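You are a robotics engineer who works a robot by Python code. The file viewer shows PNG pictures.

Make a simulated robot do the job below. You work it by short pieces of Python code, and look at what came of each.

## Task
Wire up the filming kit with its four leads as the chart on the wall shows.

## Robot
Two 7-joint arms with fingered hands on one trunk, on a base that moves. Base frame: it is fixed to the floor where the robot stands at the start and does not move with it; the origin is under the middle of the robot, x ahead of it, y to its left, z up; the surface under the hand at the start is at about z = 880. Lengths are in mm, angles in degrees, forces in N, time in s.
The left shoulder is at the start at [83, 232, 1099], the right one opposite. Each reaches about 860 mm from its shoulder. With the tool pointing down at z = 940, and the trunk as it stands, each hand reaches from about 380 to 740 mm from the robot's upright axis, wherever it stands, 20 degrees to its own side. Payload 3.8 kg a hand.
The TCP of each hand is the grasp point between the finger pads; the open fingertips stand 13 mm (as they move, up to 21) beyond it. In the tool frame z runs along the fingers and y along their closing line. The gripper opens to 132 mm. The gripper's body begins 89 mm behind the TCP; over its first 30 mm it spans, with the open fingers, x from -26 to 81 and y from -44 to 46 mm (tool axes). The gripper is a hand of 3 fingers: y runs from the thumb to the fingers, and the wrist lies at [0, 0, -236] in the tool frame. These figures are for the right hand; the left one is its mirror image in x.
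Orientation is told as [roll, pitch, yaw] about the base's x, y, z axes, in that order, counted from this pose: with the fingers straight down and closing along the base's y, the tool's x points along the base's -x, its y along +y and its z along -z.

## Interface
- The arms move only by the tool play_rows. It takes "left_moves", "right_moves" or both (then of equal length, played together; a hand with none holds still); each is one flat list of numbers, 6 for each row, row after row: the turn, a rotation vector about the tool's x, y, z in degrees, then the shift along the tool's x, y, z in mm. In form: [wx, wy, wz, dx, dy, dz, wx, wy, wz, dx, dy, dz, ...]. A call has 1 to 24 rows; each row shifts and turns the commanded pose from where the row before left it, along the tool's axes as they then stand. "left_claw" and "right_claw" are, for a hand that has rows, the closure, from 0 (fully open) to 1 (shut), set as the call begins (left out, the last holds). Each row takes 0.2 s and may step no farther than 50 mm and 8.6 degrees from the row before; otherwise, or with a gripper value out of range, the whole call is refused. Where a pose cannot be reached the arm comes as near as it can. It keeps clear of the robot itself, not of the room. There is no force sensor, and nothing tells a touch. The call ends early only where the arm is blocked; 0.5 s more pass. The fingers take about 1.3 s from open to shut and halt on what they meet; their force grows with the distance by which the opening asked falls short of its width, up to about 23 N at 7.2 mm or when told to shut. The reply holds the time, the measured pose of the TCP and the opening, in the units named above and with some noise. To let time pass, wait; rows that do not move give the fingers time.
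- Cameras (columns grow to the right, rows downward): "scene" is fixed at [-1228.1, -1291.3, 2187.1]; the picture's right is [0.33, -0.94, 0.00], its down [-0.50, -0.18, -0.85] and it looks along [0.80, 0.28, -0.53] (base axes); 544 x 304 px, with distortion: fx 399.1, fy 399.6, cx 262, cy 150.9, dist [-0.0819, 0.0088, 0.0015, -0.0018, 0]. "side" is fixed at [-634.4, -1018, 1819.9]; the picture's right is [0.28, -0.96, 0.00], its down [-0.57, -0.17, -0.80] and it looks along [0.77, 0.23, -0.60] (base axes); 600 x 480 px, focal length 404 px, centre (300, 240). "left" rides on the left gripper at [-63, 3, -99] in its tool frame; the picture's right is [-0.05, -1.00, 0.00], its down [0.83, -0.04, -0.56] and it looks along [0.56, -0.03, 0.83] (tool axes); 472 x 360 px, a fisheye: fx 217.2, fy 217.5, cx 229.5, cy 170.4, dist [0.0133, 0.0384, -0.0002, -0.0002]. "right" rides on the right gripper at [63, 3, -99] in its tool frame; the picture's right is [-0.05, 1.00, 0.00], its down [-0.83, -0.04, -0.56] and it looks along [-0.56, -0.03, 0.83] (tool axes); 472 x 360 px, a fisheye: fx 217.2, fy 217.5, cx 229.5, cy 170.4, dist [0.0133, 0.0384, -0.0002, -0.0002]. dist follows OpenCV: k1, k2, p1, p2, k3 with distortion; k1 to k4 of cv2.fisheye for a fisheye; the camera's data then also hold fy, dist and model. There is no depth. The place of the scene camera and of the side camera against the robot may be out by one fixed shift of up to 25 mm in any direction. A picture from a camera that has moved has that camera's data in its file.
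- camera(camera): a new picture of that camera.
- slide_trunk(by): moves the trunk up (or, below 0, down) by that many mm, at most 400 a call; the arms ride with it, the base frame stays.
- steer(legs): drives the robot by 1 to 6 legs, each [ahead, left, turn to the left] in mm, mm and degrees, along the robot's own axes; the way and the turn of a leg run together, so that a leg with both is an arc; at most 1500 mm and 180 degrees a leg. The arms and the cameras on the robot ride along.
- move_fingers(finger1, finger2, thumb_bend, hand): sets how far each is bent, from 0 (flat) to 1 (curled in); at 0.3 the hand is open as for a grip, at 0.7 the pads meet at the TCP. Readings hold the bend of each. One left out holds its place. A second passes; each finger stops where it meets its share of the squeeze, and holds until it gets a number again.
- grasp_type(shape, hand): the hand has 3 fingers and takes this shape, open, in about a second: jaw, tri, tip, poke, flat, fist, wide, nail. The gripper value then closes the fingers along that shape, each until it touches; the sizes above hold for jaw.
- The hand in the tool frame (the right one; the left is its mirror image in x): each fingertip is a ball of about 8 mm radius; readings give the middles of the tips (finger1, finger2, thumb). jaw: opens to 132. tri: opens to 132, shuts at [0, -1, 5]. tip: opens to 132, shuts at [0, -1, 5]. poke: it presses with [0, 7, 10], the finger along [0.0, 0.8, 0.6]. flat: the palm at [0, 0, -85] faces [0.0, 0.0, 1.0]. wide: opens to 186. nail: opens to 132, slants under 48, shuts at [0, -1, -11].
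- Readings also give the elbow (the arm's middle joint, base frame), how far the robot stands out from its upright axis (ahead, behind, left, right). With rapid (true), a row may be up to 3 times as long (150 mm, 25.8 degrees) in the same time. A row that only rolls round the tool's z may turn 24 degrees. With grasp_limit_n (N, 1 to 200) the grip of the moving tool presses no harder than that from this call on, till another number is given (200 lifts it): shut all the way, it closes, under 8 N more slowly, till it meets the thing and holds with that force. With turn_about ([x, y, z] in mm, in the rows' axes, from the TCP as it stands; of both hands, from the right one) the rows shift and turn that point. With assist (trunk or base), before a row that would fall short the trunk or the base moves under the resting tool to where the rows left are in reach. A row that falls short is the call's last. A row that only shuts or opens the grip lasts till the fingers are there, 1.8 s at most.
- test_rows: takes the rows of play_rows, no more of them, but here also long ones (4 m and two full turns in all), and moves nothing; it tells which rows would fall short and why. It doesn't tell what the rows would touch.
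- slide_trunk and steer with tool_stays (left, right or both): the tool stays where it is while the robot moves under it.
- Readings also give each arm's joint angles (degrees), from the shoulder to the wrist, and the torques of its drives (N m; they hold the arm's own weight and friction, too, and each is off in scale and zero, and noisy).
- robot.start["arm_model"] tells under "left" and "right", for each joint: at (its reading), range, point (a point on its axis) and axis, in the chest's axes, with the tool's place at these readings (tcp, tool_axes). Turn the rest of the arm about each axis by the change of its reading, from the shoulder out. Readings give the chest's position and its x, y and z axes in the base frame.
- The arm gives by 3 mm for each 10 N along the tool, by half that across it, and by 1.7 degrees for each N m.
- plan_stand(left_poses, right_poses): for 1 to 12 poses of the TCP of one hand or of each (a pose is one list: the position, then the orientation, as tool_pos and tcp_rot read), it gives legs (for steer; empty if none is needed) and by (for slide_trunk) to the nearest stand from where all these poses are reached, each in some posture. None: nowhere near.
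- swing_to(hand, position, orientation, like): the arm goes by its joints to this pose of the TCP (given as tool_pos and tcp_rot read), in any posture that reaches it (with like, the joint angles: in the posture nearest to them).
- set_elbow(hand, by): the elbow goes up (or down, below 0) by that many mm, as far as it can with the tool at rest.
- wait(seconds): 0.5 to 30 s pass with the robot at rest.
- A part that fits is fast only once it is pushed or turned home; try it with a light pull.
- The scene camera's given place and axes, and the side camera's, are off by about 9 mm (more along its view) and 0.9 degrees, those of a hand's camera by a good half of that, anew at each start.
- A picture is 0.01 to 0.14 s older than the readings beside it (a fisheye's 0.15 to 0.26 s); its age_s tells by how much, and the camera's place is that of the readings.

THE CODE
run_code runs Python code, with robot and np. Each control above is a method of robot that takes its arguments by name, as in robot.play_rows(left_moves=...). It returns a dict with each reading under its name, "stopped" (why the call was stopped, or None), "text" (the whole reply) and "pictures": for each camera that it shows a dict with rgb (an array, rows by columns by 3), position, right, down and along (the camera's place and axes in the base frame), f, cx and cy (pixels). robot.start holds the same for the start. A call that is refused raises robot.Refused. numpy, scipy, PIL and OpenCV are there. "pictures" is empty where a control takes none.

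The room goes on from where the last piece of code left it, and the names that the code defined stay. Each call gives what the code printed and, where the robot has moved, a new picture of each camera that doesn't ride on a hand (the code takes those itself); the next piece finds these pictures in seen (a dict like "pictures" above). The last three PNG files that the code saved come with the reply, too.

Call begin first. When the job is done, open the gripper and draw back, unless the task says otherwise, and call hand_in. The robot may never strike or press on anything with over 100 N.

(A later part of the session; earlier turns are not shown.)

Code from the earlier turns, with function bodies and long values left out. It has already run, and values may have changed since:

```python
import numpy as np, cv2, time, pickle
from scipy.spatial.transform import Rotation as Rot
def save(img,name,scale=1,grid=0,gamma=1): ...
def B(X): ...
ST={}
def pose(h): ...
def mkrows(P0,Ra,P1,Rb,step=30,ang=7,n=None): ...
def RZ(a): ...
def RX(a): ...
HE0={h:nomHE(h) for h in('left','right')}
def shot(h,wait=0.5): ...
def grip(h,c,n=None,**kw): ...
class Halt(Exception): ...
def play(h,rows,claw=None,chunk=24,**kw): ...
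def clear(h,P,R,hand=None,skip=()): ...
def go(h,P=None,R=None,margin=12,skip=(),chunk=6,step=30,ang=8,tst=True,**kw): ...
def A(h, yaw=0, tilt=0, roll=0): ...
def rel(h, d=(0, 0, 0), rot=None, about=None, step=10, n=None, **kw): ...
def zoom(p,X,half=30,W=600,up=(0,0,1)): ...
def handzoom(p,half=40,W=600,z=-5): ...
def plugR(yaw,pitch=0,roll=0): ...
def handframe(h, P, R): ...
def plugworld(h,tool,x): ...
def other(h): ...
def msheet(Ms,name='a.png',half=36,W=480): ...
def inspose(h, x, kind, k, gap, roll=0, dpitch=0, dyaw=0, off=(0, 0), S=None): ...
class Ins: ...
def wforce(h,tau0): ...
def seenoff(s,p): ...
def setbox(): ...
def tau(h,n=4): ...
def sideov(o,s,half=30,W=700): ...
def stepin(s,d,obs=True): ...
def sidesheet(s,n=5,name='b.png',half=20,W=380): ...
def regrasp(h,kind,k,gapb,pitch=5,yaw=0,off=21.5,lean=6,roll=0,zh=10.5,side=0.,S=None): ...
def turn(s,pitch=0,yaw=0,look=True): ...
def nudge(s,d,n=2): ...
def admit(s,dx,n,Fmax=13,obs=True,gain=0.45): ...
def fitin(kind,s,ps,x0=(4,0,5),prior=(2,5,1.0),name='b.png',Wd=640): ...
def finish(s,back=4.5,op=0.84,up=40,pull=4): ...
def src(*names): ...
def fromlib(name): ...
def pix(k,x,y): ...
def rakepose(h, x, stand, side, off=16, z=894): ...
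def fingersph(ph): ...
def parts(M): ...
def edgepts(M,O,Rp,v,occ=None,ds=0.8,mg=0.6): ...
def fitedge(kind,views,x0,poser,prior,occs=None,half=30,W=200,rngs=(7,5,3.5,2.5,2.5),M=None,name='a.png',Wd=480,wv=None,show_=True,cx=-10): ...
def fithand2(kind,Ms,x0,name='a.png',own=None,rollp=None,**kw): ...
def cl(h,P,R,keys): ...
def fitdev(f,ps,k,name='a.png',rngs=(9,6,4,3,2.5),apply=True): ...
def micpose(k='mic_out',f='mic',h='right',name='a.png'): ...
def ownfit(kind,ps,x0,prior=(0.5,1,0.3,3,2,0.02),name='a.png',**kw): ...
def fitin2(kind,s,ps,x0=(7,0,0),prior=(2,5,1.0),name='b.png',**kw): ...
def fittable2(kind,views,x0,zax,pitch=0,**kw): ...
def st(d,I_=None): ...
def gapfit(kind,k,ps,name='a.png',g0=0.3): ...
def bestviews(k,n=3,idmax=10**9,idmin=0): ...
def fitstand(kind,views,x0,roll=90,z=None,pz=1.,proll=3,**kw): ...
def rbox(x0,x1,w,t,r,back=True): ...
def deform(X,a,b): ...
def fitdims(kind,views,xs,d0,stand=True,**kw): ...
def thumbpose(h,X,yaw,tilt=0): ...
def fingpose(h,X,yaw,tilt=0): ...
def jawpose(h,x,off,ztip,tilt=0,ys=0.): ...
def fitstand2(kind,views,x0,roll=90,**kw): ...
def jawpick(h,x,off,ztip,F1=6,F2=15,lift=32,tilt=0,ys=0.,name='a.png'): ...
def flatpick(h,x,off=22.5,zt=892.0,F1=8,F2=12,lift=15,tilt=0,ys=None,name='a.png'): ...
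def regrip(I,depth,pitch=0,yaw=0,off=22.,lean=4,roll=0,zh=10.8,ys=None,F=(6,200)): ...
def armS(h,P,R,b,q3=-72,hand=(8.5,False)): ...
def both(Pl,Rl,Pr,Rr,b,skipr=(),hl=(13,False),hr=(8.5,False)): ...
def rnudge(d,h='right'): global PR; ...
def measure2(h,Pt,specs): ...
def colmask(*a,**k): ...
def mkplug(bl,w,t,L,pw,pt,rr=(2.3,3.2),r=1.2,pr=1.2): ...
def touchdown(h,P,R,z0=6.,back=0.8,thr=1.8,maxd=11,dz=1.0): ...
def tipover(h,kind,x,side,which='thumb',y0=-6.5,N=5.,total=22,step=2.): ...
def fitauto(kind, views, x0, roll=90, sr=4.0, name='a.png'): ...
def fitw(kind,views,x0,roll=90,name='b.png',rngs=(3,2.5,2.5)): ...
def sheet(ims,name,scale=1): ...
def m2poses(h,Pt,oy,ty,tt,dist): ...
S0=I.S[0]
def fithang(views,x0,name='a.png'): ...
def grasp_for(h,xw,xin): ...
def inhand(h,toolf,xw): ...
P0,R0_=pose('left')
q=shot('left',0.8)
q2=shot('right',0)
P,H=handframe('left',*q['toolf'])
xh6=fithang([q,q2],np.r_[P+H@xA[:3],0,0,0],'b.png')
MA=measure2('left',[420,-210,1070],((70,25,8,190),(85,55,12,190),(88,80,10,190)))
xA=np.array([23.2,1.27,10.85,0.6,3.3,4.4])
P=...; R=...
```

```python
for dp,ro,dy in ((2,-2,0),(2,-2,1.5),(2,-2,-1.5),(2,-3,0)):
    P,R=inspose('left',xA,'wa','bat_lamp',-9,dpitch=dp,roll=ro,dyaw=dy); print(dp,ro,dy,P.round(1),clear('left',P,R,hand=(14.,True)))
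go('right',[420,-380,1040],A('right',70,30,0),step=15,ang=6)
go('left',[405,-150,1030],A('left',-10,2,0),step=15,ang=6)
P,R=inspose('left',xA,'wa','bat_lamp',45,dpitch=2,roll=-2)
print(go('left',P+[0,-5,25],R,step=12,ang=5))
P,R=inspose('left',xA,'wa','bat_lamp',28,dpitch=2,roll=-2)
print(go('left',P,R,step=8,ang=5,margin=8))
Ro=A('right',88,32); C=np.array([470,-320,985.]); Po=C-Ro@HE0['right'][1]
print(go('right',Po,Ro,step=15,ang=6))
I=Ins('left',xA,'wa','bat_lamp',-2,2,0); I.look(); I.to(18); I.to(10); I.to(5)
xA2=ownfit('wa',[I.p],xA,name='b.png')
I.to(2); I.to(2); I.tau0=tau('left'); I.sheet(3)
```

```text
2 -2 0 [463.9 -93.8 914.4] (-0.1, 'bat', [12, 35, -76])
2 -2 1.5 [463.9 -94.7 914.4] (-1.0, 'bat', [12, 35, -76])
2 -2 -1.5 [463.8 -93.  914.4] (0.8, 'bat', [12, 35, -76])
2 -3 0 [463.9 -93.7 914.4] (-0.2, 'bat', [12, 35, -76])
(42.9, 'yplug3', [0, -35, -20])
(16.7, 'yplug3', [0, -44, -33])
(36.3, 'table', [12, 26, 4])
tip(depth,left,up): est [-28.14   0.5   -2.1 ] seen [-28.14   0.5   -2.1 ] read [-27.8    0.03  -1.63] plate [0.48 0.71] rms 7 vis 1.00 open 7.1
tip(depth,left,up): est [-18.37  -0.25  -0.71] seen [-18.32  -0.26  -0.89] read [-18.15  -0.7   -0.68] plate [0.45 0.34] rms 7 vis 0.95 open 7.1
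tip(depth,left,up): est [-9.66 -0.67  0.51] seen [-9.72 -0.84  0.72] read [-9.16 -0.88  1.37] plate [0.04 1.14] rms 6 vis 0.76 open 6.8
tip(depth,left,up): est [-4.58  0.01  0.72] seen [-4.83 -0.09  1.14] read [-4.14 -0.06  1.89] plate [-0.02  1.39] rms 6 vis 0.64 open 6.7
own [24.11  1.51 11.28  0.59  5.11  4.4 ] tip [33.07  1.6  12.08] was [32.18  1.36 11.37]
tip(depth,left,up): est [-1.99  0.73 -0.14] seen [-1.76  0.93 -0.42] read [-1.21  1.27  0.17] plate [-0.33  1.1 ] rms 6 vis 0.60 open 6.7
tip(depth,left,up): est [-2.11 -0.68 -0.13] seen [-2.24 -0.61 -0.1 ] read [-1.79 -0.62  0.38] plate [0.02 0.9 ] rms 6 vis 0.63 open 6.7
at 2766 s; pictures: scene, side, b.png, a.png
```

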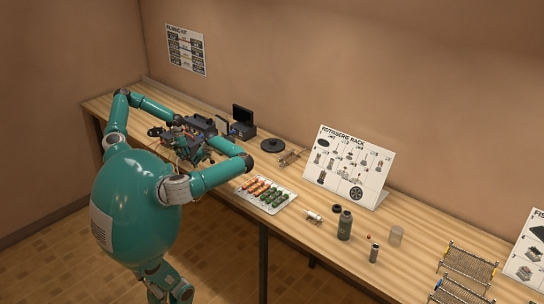

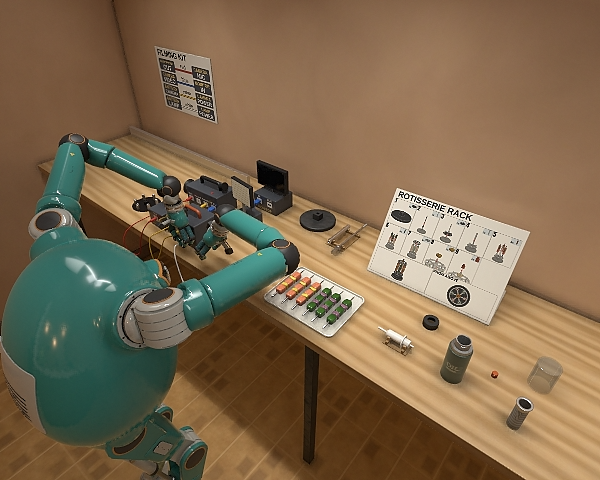

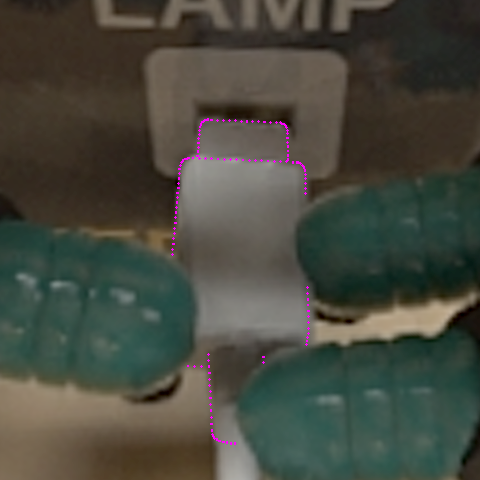

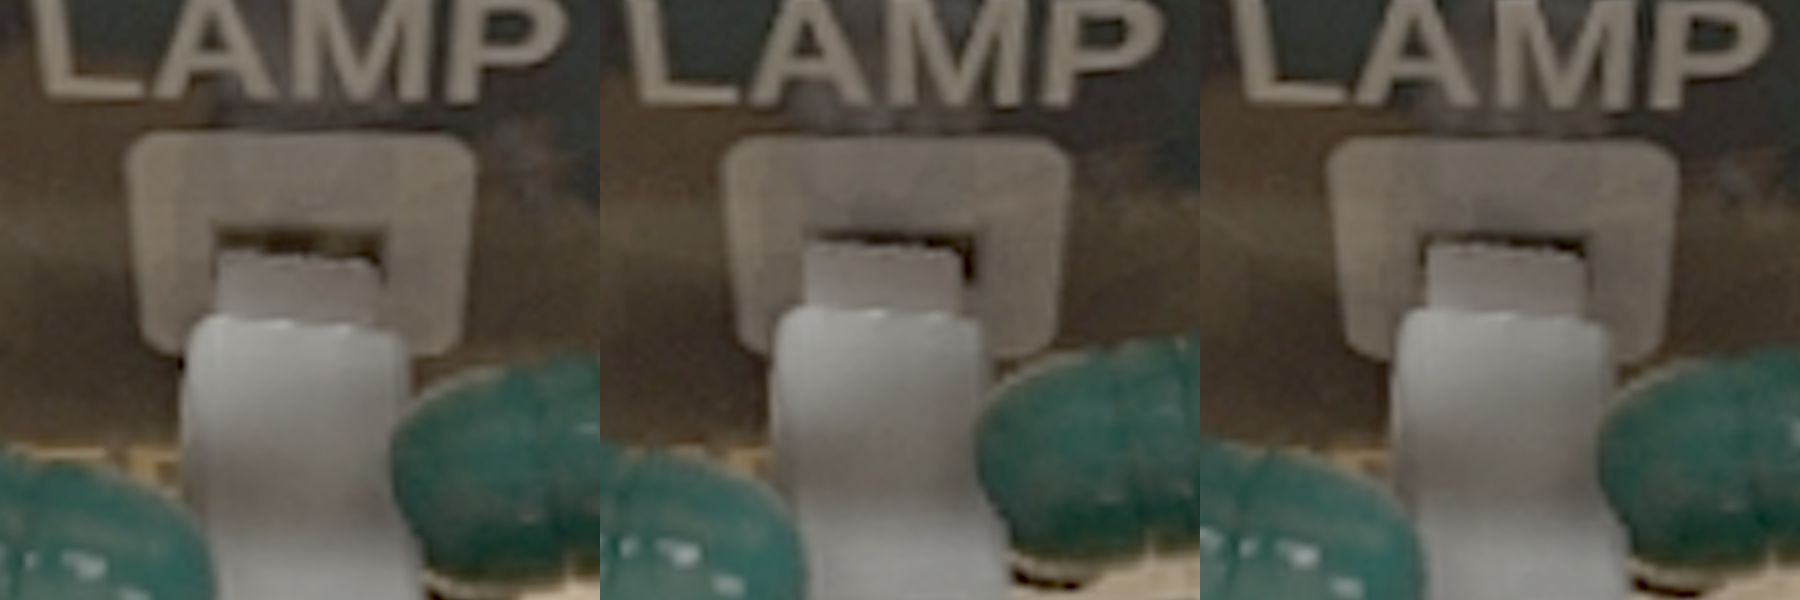

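```python
q2=shot('right',0); q=I.p
P,H=handframe('left',*q['toolf'])
def rel2(views,x0w,name='a.png'):
    # second view gets a free image offset
    def poser(i,x):
        o=np.zeros(3) if i==0 else np.array([x[6],0,x[7]])
        return x[:3]+o,plugR(*x[3:6])
    return fitedge('wa',views,np.r_[x0w,0,0],poser,[2,2,2,4,6,3,0.7,0.7],[fingersph(q) for q in views],name=name)
o,Rw=plugworld('left',q['toolf'],xA2)
xw=rel2([q,q2],np.r_[o,0,6,2]); print(xw.round(2),'tip',(xw[:3]+plugR(*xw[3:6])@[9,0,0]-I.S[0]).round(2)); print(inhand('left',q['toolf'],xw[:6]).round(2),ST['left_fingertips'])
save(zoom(q2,S0+[-15,0,0],40,700)['rgb'],'b.png',gamma=0.7)
```

```text
[476.73 -92.67 926.49   1.05   7.92   7.12  -0.65  -0.06] tip [-1.66 -0.15  2.74]
[23.37  1.58 12.27  0.91  9.44  9.95] [[-11.6, 7.9, -9.6], [12.0, 12.2, -11.0], [0.3, -13.8, -13.2]]
at 2766 s; pictures: a.png, b.png
```

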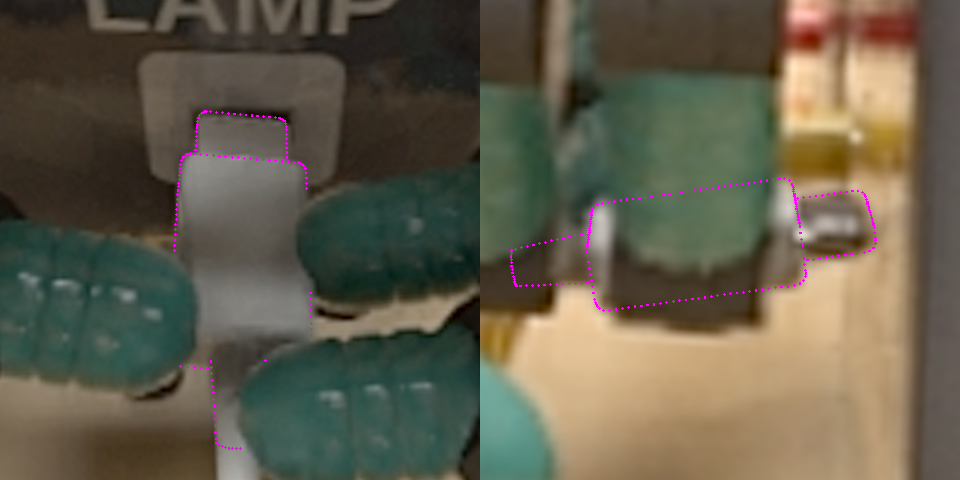

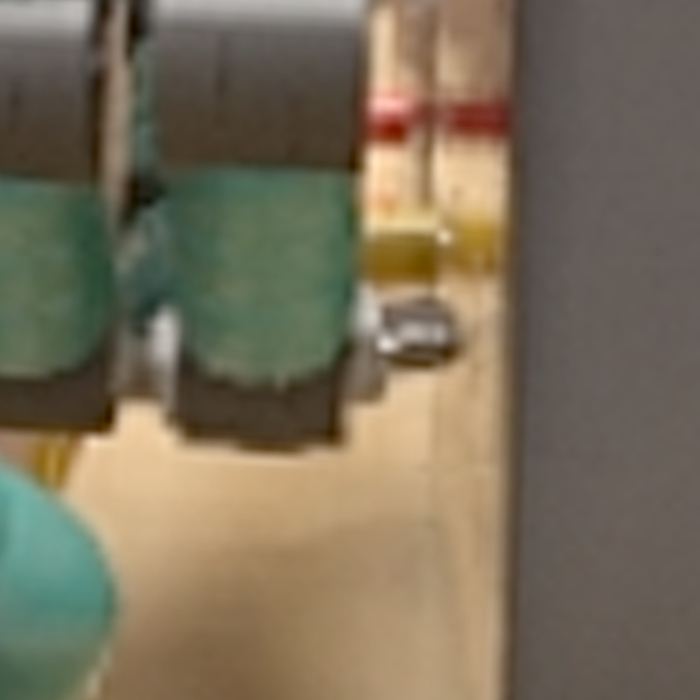

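```python
grip('left',1.0,grasp_limit_n=9)
I.look(False); q2=shot('right',0); q=I.p
xw=rel2([q,q2],xw[:6]); print(xw.round(2),'tip',(xw[:3]+plugR(*xw[3:6])@[9,0,0]-I.S[0]).round(2)); xn=inhand('left',q['toolf'],xw[:6]); print(xn.round(2),ST['left_fingertips'],ST['left_opening'])
print('seenoff',seenoff(I,q).round(2)); I.sheet(1,'b.png')
```

```text
tip(depth,left,up): est [-2.11 -0.68 -0.13] seen [-1.17 -0.57 -0.26] read [-1.09 -0.19 -0.17] plate [-0.38  0.15] rms 6 vis 0.62 open 6.2
[476.93 -92.31 925.55   0.98   7.3    9.02  -1.2   -0.3 ] tip [-1.45  0.19  1.7 ]
[22.89  1.52 11.88  0.87  8.76 11.83] [[-11.9, 7.4, -9.7], [11.5, 13.1, -9.5], [0.1, -14.3, -11.8]] 6.2
seenoff [-0.    0.38  0.15]
at 2767 s; pictures: scene, side, a.png, b.png
```

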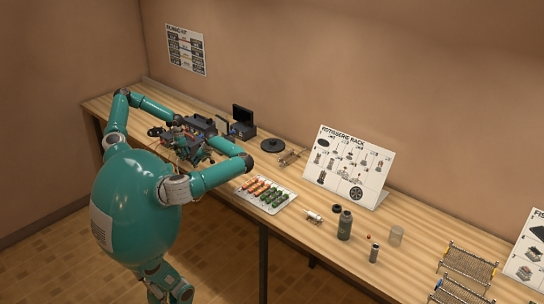

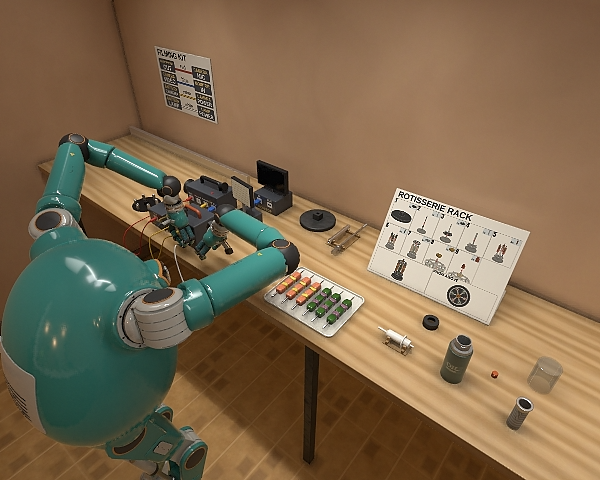

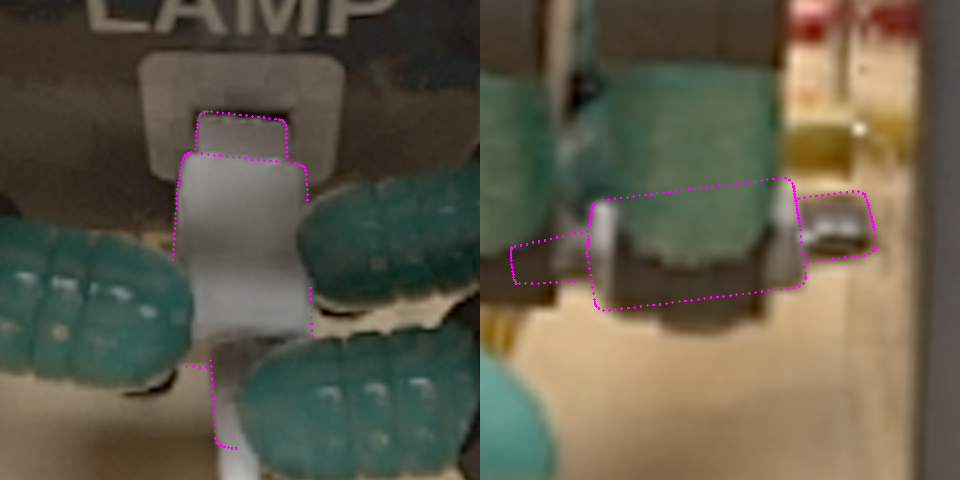

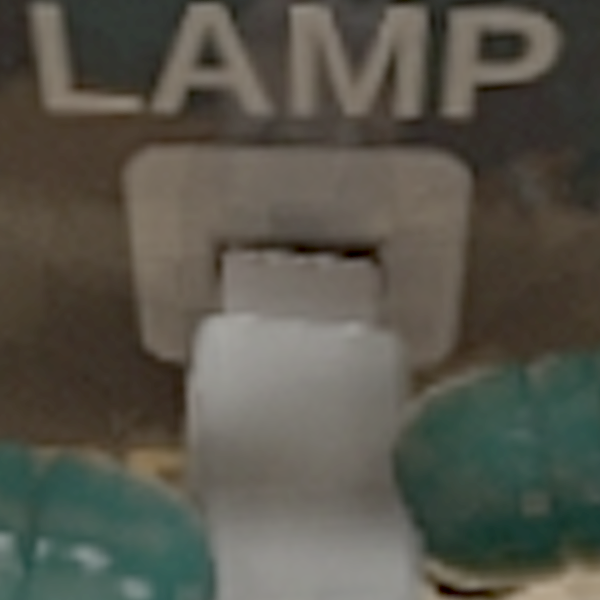

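```python
I.x=np.r_[xn[:5],7.0]
I.tau0=tau('left')
st((0.5,0,-1.4),I)
for i in range(6):
    st((1,0,0),I)
    if I.f[0]>3.2: break
q2=shot('right',0); q=I.p
o,Rw=plugworld('left',q['toolf'],I.x)
xw=rel2([q,q2],np.r_[o,1,7,4]); print(xw.round(2),'tip',(xw[:3]+plugR(*xw[3:6])@[9,0,0]-I.S[0]).round(2)); print(inhand('left',q['toolf'],xw[:6]).round(2))
I.sheet(3,'b.png')
```

```text
tip(depth,left,up): est [-1.96 -0.3   0.34] seen [-2.58 -0.36  0.98] read [-1.97  0.59  1.66] plate [-0.95  1.24] rms 7 vis 0.61 open 6.2
   step (0.5, 0, -1.4) F [ 0.2 -0.2 -0.2]
tip(depth,left,up): est [-0.96 -0.3   0.34] seen [-1.36 -0.55  0.91] read [-0.83 -0.55  1.48] plate [0.01 1.07] rms 6 vis 0.60 open 6.2
   step (1, 0, 0) F [-0.1 -0.   1.1]
tip(depth,left,up): est [ 0.04 -0.3   0.34] seen [ 0.38 -0.59 -0.4 ] read [ 0.81 -0.19  0.07] plate [-0.39  0.87] rms 7 vis 0.60 open 6.3
   step (1, 0, 0) F [-0.4 -0.8  0.4]
tip(depth,left,up): est [ 1.04 -0.3   0.34] seen [-0.08 -0.11  0.36] read [0.05 0.62 0.51] plate [-0.73  0.27] rms 7 vis 0.60 open 6.3
   step (1, 0, 0) F [-0.2 -0.1  0.7]
tip(depth,left,up): est [ 2.04 -0.3   0.34] seen [ 1.34 -0.1  -0.34] read [ 1.6   0.74 -0.05] plate [-0.84  0.54] rms 7 vis 0.58 open 6.3
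   step (1, 0, 0) F [ 1.7 -0.3  1.2]
tip(depth,left,up): est [ 3.04 -0.3   0.34] seen [ 1.44 -0.02 -0.54] read [ 1.69  0.77 -0.26] plate [-0.79  0.52] rms 7 vis 0.58 open 6.3
   step (1, 0, 0) F [ 2.4 -0.4  1.2]
tip(depth,left,up): est [ 4.04 -0.3   0.34] seen [ 1.77 -0.06 -0.77] read [ 2.02  0.8  -0.5 ] plate [-0.85  0.5 ] rms 7 vis 0.58 open 6.3
   step (1, 0, 0) F [4.8 0.1 0.9]
[479.85 -91.79 923.22   0.52   8.07   8.7   -0.08  -0.06] tip [ 1.46  0.64 -0.51]
[22.35  1.42 11.73  0.49  9.51 11.5 ]
at 2779 s; pictures: scene, side, a.png, b.png
```

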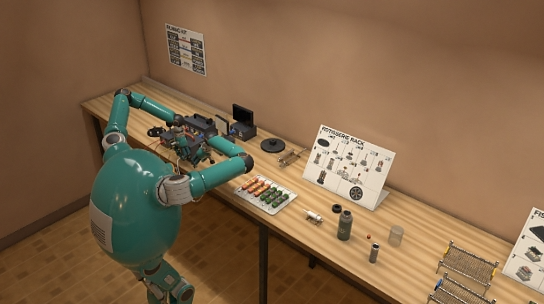

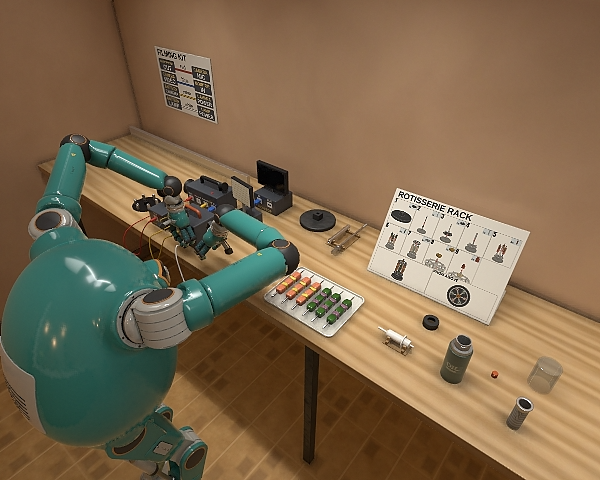

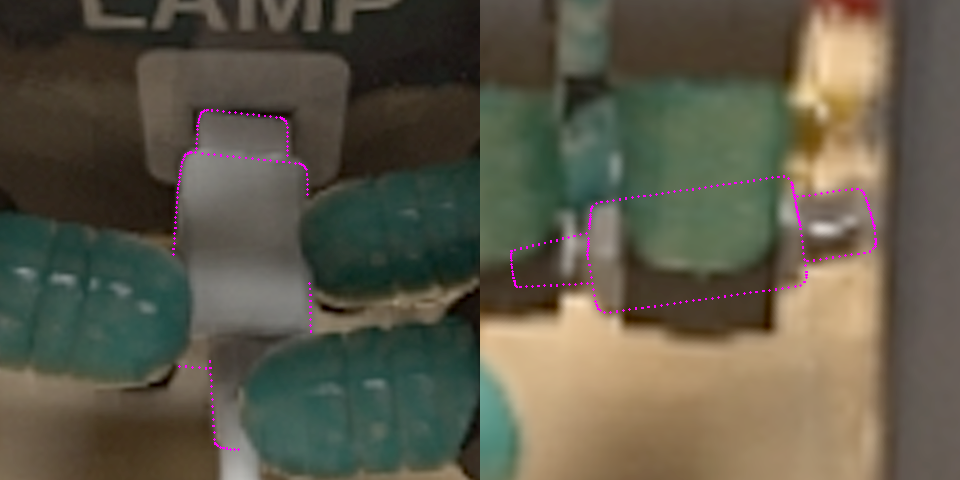

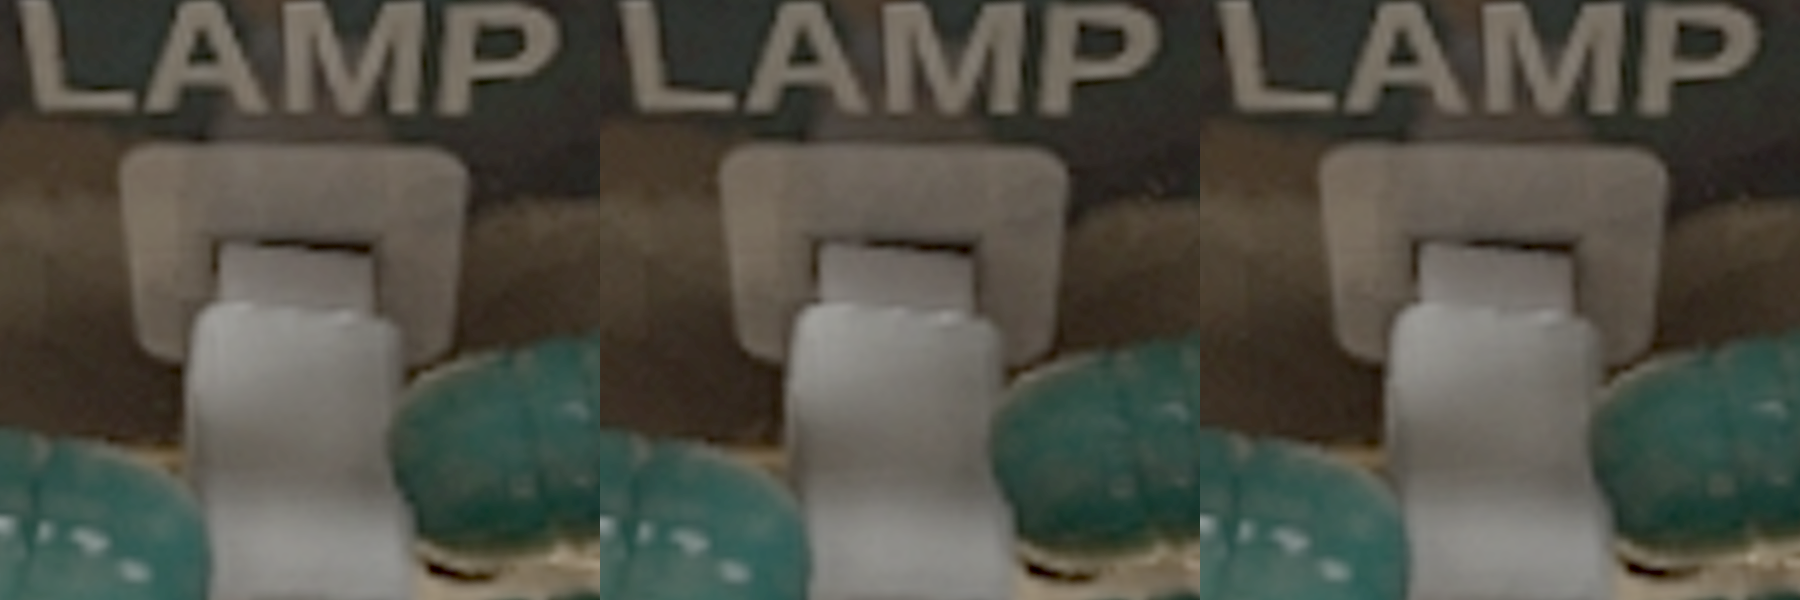

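```python
def rollabout(s,roll):
    # + : hand top leans left
    S0,fy=s.S; Q=RZ(fy)@RX(-roll)@RZ(fy).T; P=S0+Q@(s.P-S0); R=Q@s.R
    c=clear(s.h,P,R,hand=(14.,True)); print(c)
    if c[0]<1: raise Halt('too near')
    play(s.h,mkrows(s.P,s.R,P,R,1.0,1.0)); s.P,s.R=P,R; s.look(False); print('   force',wforce(s.h,s.tau0).round(1))
def state(s,name='a.png'):
    global xw
    q2=shot(other(s.h),0); q=s.p
    xw=rel2([q,q2],xw[:6],name); xn=inhand(s.h,q['toolf'],xw[:6])
    print('world',xw.round(2),'tip',(xw[:3]+plugR(*xw[3:6])@[9,0,0]-s.S[0]-seenoff(s,q)).round(2),'hand',xn.round(2)); return xn
st((-0.8,0,0),I)
rollabout(I,3); rollabout(I,3)
st((0.8,0,0),I)
xn=state(I); I.sheet(3,'b.png')
```

```text
tip(depth,left,up): est [ 3.24 -0.3   0.34] seen [ 1.77 -0.03 -0.77] read [ 2.02  0.8  -0.5 ] plate [-0.83  0.5 ] rms 7 vis 0.58 open 6.3
   step (-0.8, 0, 0) F [ 5.   0.2 -0.1]
(5.1, 'bat', [12, 39, -70])
tip(depth,left,up): est [ 3.24 -0.28  0.35] seen [ 1.5  -0.12  0.09] read [1.64 1.42 0.18] plate [-1.54  0.22] rms 7 vis 0.56 open 6.2
   force [ 2.9 -0.5  0.8]
(5.1, 'bat', [12, 39, -70])
tip(depth,left,up): est [ 3.24 -0.26  0.37] seen [ 2.18 -0.16 -0.24] read [ 2.25  0.54 -0.23] plate [-0.71  0.08] rms 7 vis 0.57 open 6.2
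   force [ 2.6 -0.4  1.5]
tip(depth,left,up): est [ 4.04 -0.26  0.37] seen [ 2.26 -0.13 -0.25] read [ 2.34  0.61 -0.22] plate [-0.74  0.1 ] rms 8 vis 0.56 open 6.2
   step (0.8, 0, 0) F [ 2.9 -0.4  1.2]
world [479.99 -92.14 922.95   1.35   7.03   5.67   0.33   0.2 ] tip [ 1.62 -0.32 -1.05] hand [22.18  1.48 11.11  0.58  8.73 14.17]
at 2785 s; pictures: scene, side, a.png, b.png
```

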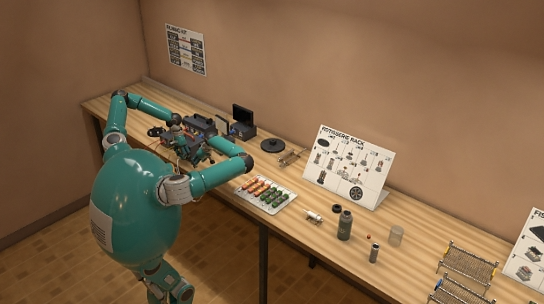

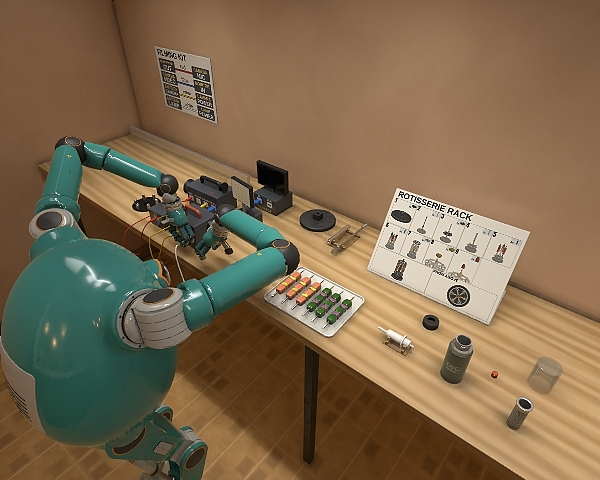

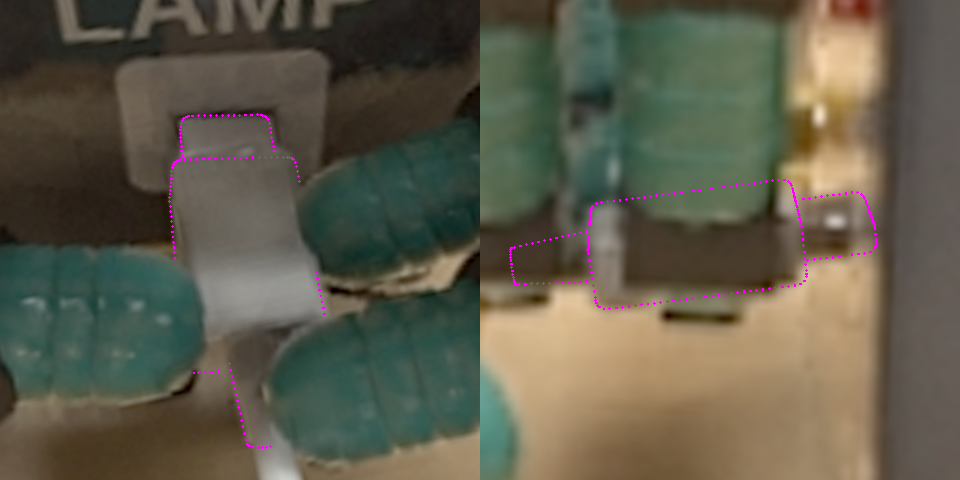

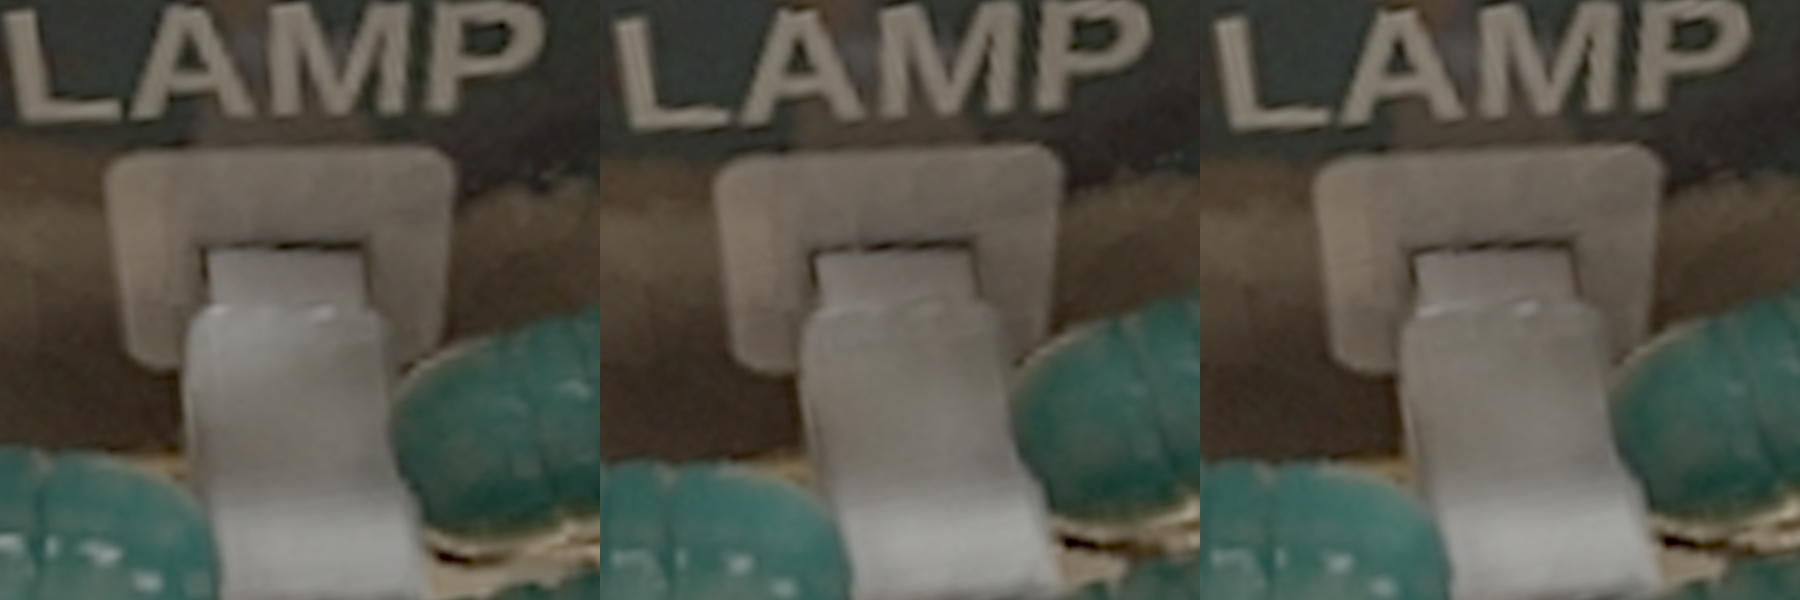

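```python
I.f=np.array([2.9,-0.4,1.2])
for i in range(4):
    admit(I,0.9,1,Fmax=6,obs=False,gain=0.25)
    if I.f[0]>5.5: break
xn=state(I); I.sheet(3,'b.png')
```

```text
tip(depth,left,up): est [ 4.94 -0.16  0.07] seen [ 2.28  0.   -0.32] read [ 2.17  0.85 -0.5 ] plate [-0.83 -0.28] rms 7 vis 0.57 open 6.2
   step [ 0.9  0.1 -0.3] F [ 3.5 -0.4  1. ]
tip(depth,left,up): est [ 5.84 -0.05 -0.18] seen [ 2.64 -0.2  -0.8 ] read [ 2.54  0.39 -0.96] plate [-0.58 -0.26] rms 7 vis 0.58 open 6.6
   step [ 0.9   0.11 -0.25] F [ 5.4 -0.8  1. ]
tip(depth,left,up): est [ 6.74  0.13 -0.42] seen [ 3.06  0.1  -1.2 ] read [ 2.99  1.01 -1.36] plate [-0.91 -0.23] rms 8 vis 0.57 open 6.5
   step [ 0.9   0.19 -0.25] F [ 6.3 -0.3  1.1]
world [478.99 -91.9  923.24   0.45   9.16   3.74   1.19   0.45] tip [ 0.57 -0.39 -0.1 ] hand [20.51  1.07 12.43 -0.49 10.82 12.41]
at 2792 s; pictures: scene, side, a.png, b.png
```

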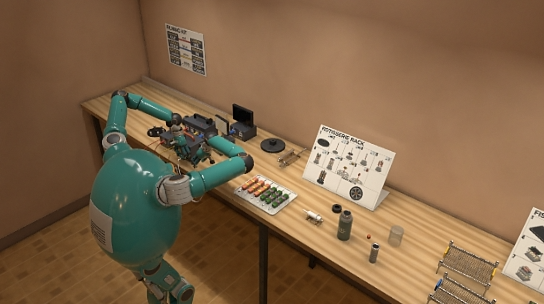

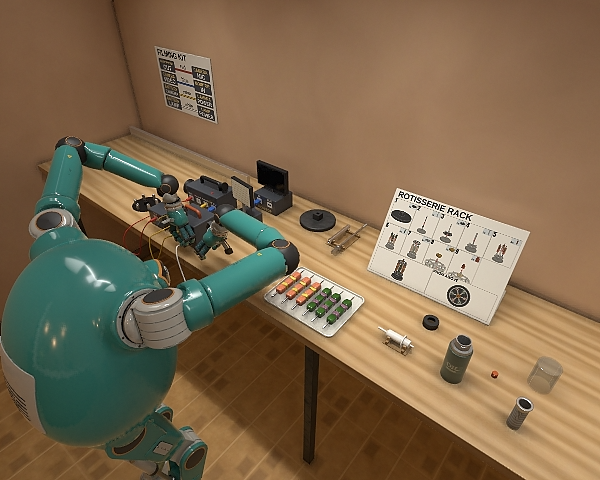

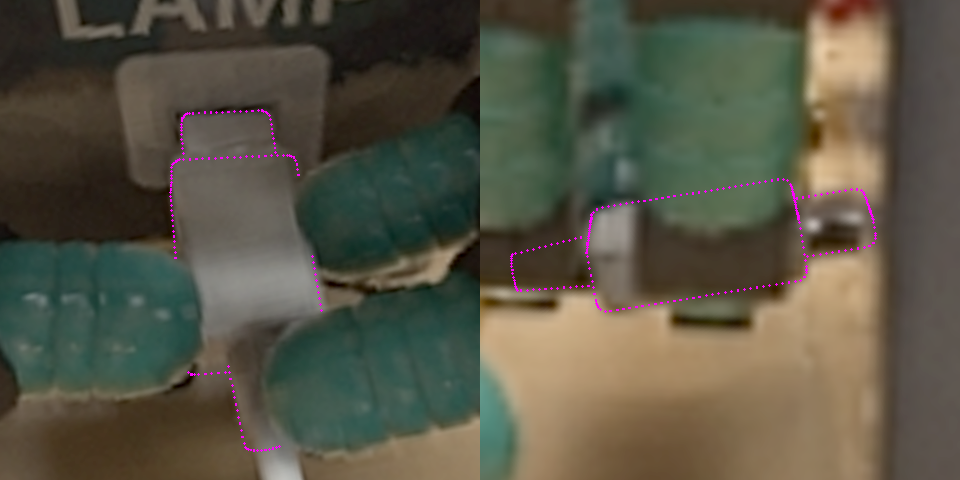

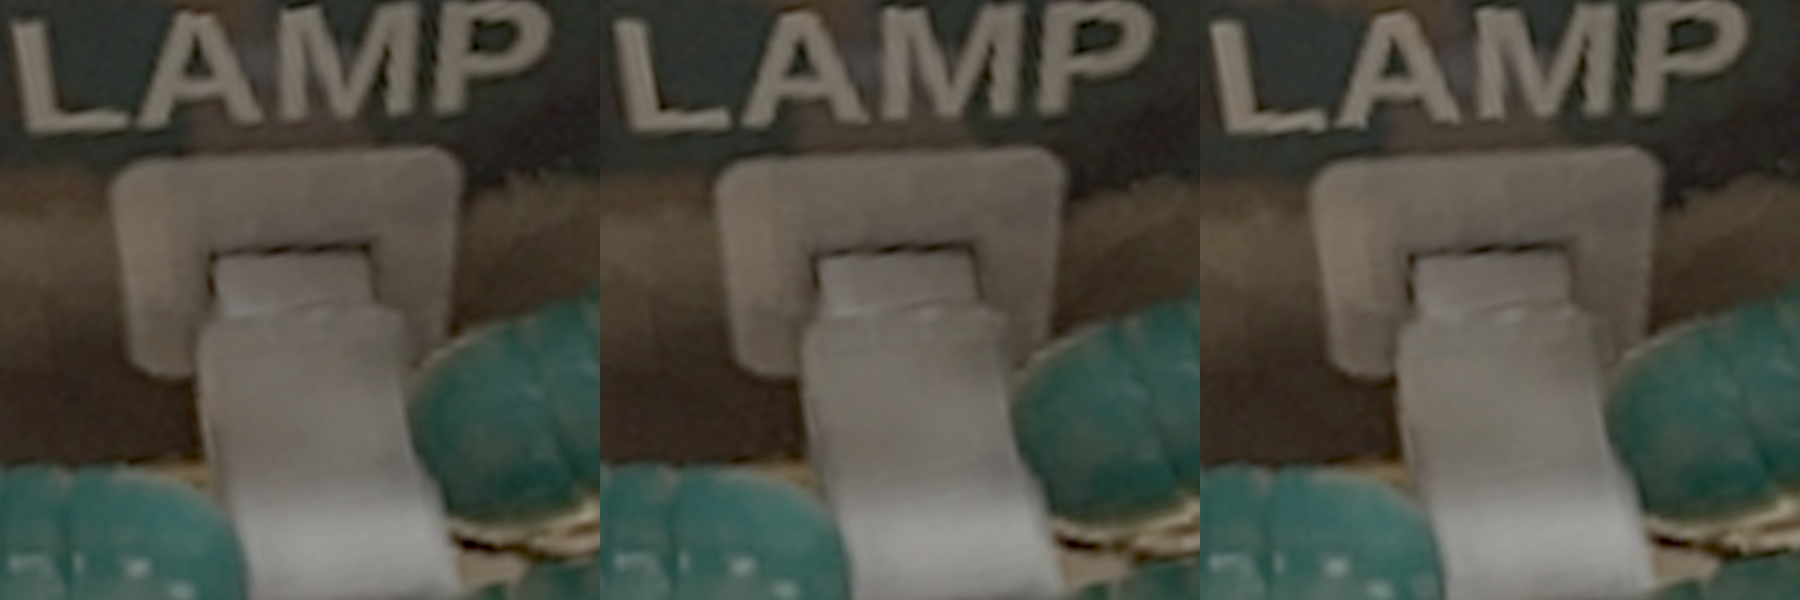

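```python
st((-2.2,0,0),I); st((-0.8,0,0),I)
xn=state(I)
S0=I.S[0]
for ro in (0,3,6,9):
    for pt in (20,28,33):
        H=plugR(0,pt,ro)@plugR(*xn[3:6]).T; tip=S0+[0.8,0,-0.4]; P=tip-H@(xn[:3]+plugR(*xn[3:6])@[9,0,0])
        print(ro,pt,P.round(1),clear('left',P,H@A('left'),hand=(14.,True)),clear('left',P,H@A('left'),hand=(18.5,True))[0])
```

```text
tip(depth,left,up): est [ 4.54  0.13 -0.42] seen [ 2.86 -0.01 -1.03] read [ 2.78  0.92 -1.2 ] plate [-0.92 -0.25] rms 8 vis 0.57 open 6.5
   step (-2.2, 0, 0) F [ 3.3 -0.6  0.6]
tip(depth,left,up): est [ 3.74  0.13 -0.42] seen [ 2.7   0.26 -0.75] read [ 3.01  0.79 -0.47] plate [-0.56  0.58] rms 7 vis 0.55 open 6.5
   step (-0.8, 0, 0) F [ 2.1 -0.1 -0.1]
world [479.06 -92.24 924.03   0.44   8.31   3.57   0.36  -0.43] tip [ 0.66 -0.38 -0.25] hand [20.55  0.97 12.34 -0.43  9.88 12.29]
0 20 [461.4 -95.3 906.2] (-3.3, 'yplug3', [0, -51, -41]) -5.1
0 28 [464.3 -95.3 902.6] (-6.6, 'yplug3', [0, -54, -45]) -7.6
0 33 [466.3 -95.3 900.7] (-9.1, 'yplug3', [0, -54, -45]) -10.0
3 20 [461.5 -94.9 906. ] (-0.5, 'yplug3', [0, -51, -41]) -2.5
3 28 [464.3 -94.9 902.5] (-3.6, 'yplug3', [0, -54, -45]) -5.6
3 33 [466.4 -94.9 900.5] (-6.3, 'yplug3', [0, -54, -45]) -7.3
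6 20 [461.5 -94.4 905.9] (2.3, 'yplug3', [0, -49, -37]) -0.1
6 28 [464.4 -94.4 902.4] (-1.0, 'yplug3', [0, -51, -41]) -2.9
6 33 [466.4 -94.4 900.4] (-3.4, 'yplug3', [0, -54, -45]) -4.7
9 20 [461.6 -94.  905.8] (4.7, 'yplug3', [0, -49, -37]) 2.5
9 28 [464.4 -94.  902.3] (1.7, 'yplug3', [0, -51, -41]) -0.1
9 33 [466.5 -94.  900.4] (-0.4, 'yplug3', [0, -54, -45]) -2.2
at 2795 s; pictures: scene, side, a.png
```

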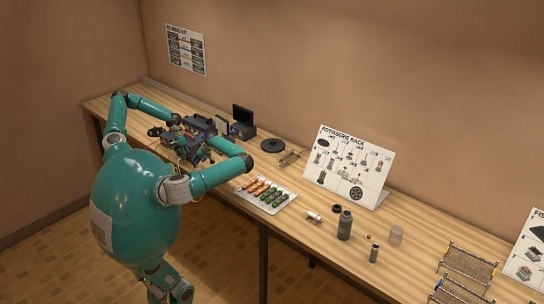

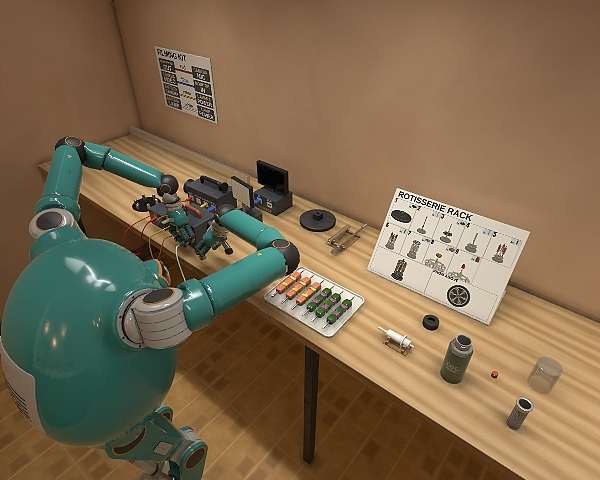

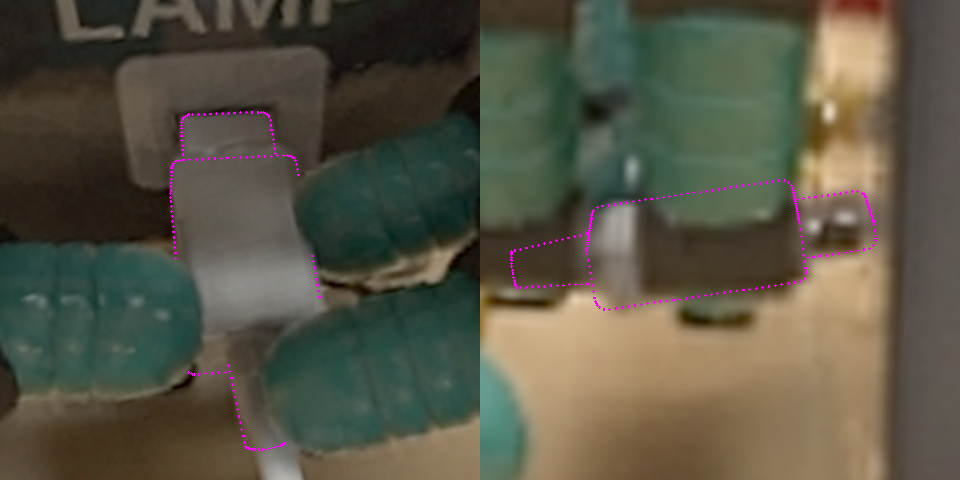

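```python
I.nudge((-4,0,0)); rel('left',[-14,0,0],step=4)
go('right',[440,-400,1040],A('right',60,25,0),step=15,ang=6)
print(go('left',[432,-110,945],A('left',0,0,0),step=8,ang=4,margin=8))
print(go('left',[440,-215,940],A('left',0,0,0),step=12,ang=4))
print(go('left',[492,-218,915],A('left',0,0,0),step=10,ang=4))
q=shot('left'); q2=shot('right',0); sheet([q['rgb'],q2['rgb']],'b.png',1.6)
xn=ownfit('wa',[q],xn,prior=(1,1,0.5,3,3,3)); print(ST['left_opening'])
```

```text
(16.2, 'yplug3', [0, -44, -33])
(34.1, 'bat', [12, 12, -12])
(26.3, 'bat', [0, -53, -45])
own [21.9   1.26 12.39  0.68  6.41 10.14] tip [30.84  1.36 13.4 ] was [29.42  0.91 13.88]
6.5
at 2809 s; pictures: scene, side, b.png, a.png
```

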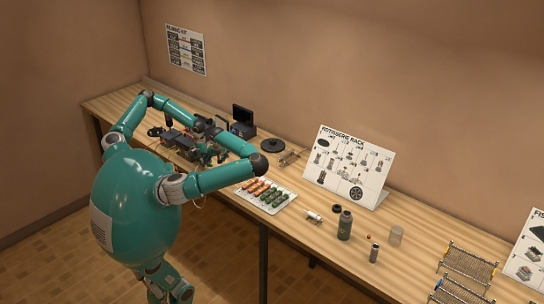

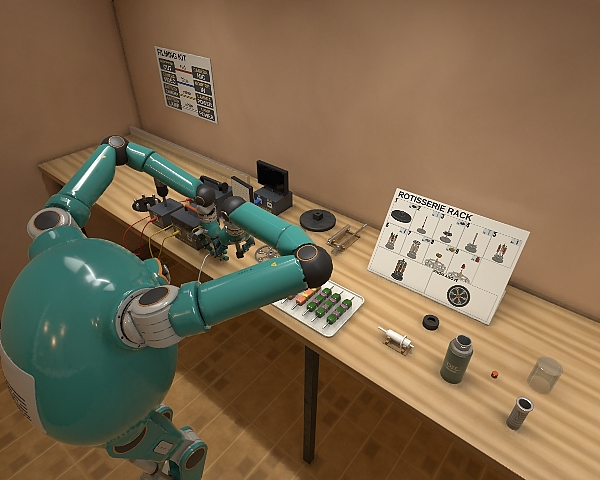

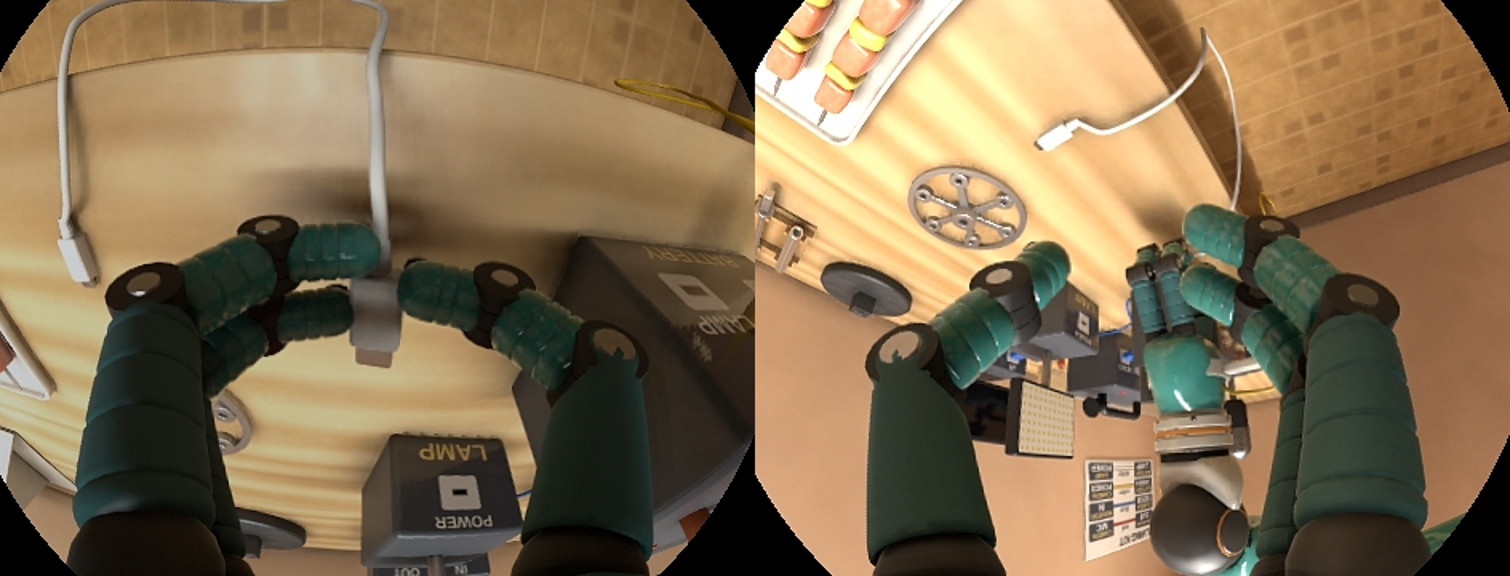

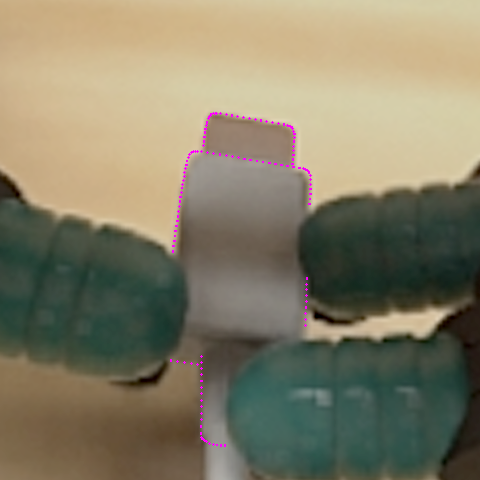

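```python
Rl=A('left',0,0,1.5)
go('left',[492,-218,893],Rl,step=6,skip=('table',))
a,t0=touchdown('left',[492,-218,877],Rl,z0=7,back=1.0,thr=2.0,maxd=10)
grip('left',0.83); b_=shot('left',0.8); print(ST['left_fingertips'])
rel('left',[0,0,12],step=4); c_=shot('left',0.6)
P,H=handframe('left',*b_['toolf']); o=P+H@[22,1.3,8]
xw=fitw('wa',[c_,b_],[o[0],o[1],0],roll=0)
save(np.hstack([handzoom(p,38,480)['rgb'] for p in (a,b_,c_)]),'a.png',gamma=0.7)
```

```text
touch after 6.0 F [-0.2 -0.2 -2.6] read [ 492.3 -218.2  878.4]
   now [ 491.5 -219.3  879.1] aim [ 492 -218  877] [0.1 0.2 0.1]
[[-11.5, 18.7, -10.7], [11.5, 19.8, -11.2], [0.1, -18.9, -12.2]]
wa [ 513.44 -218.19   -2.8 ]
at 2826 s; pictures: scene, side, b.png, a.png
```

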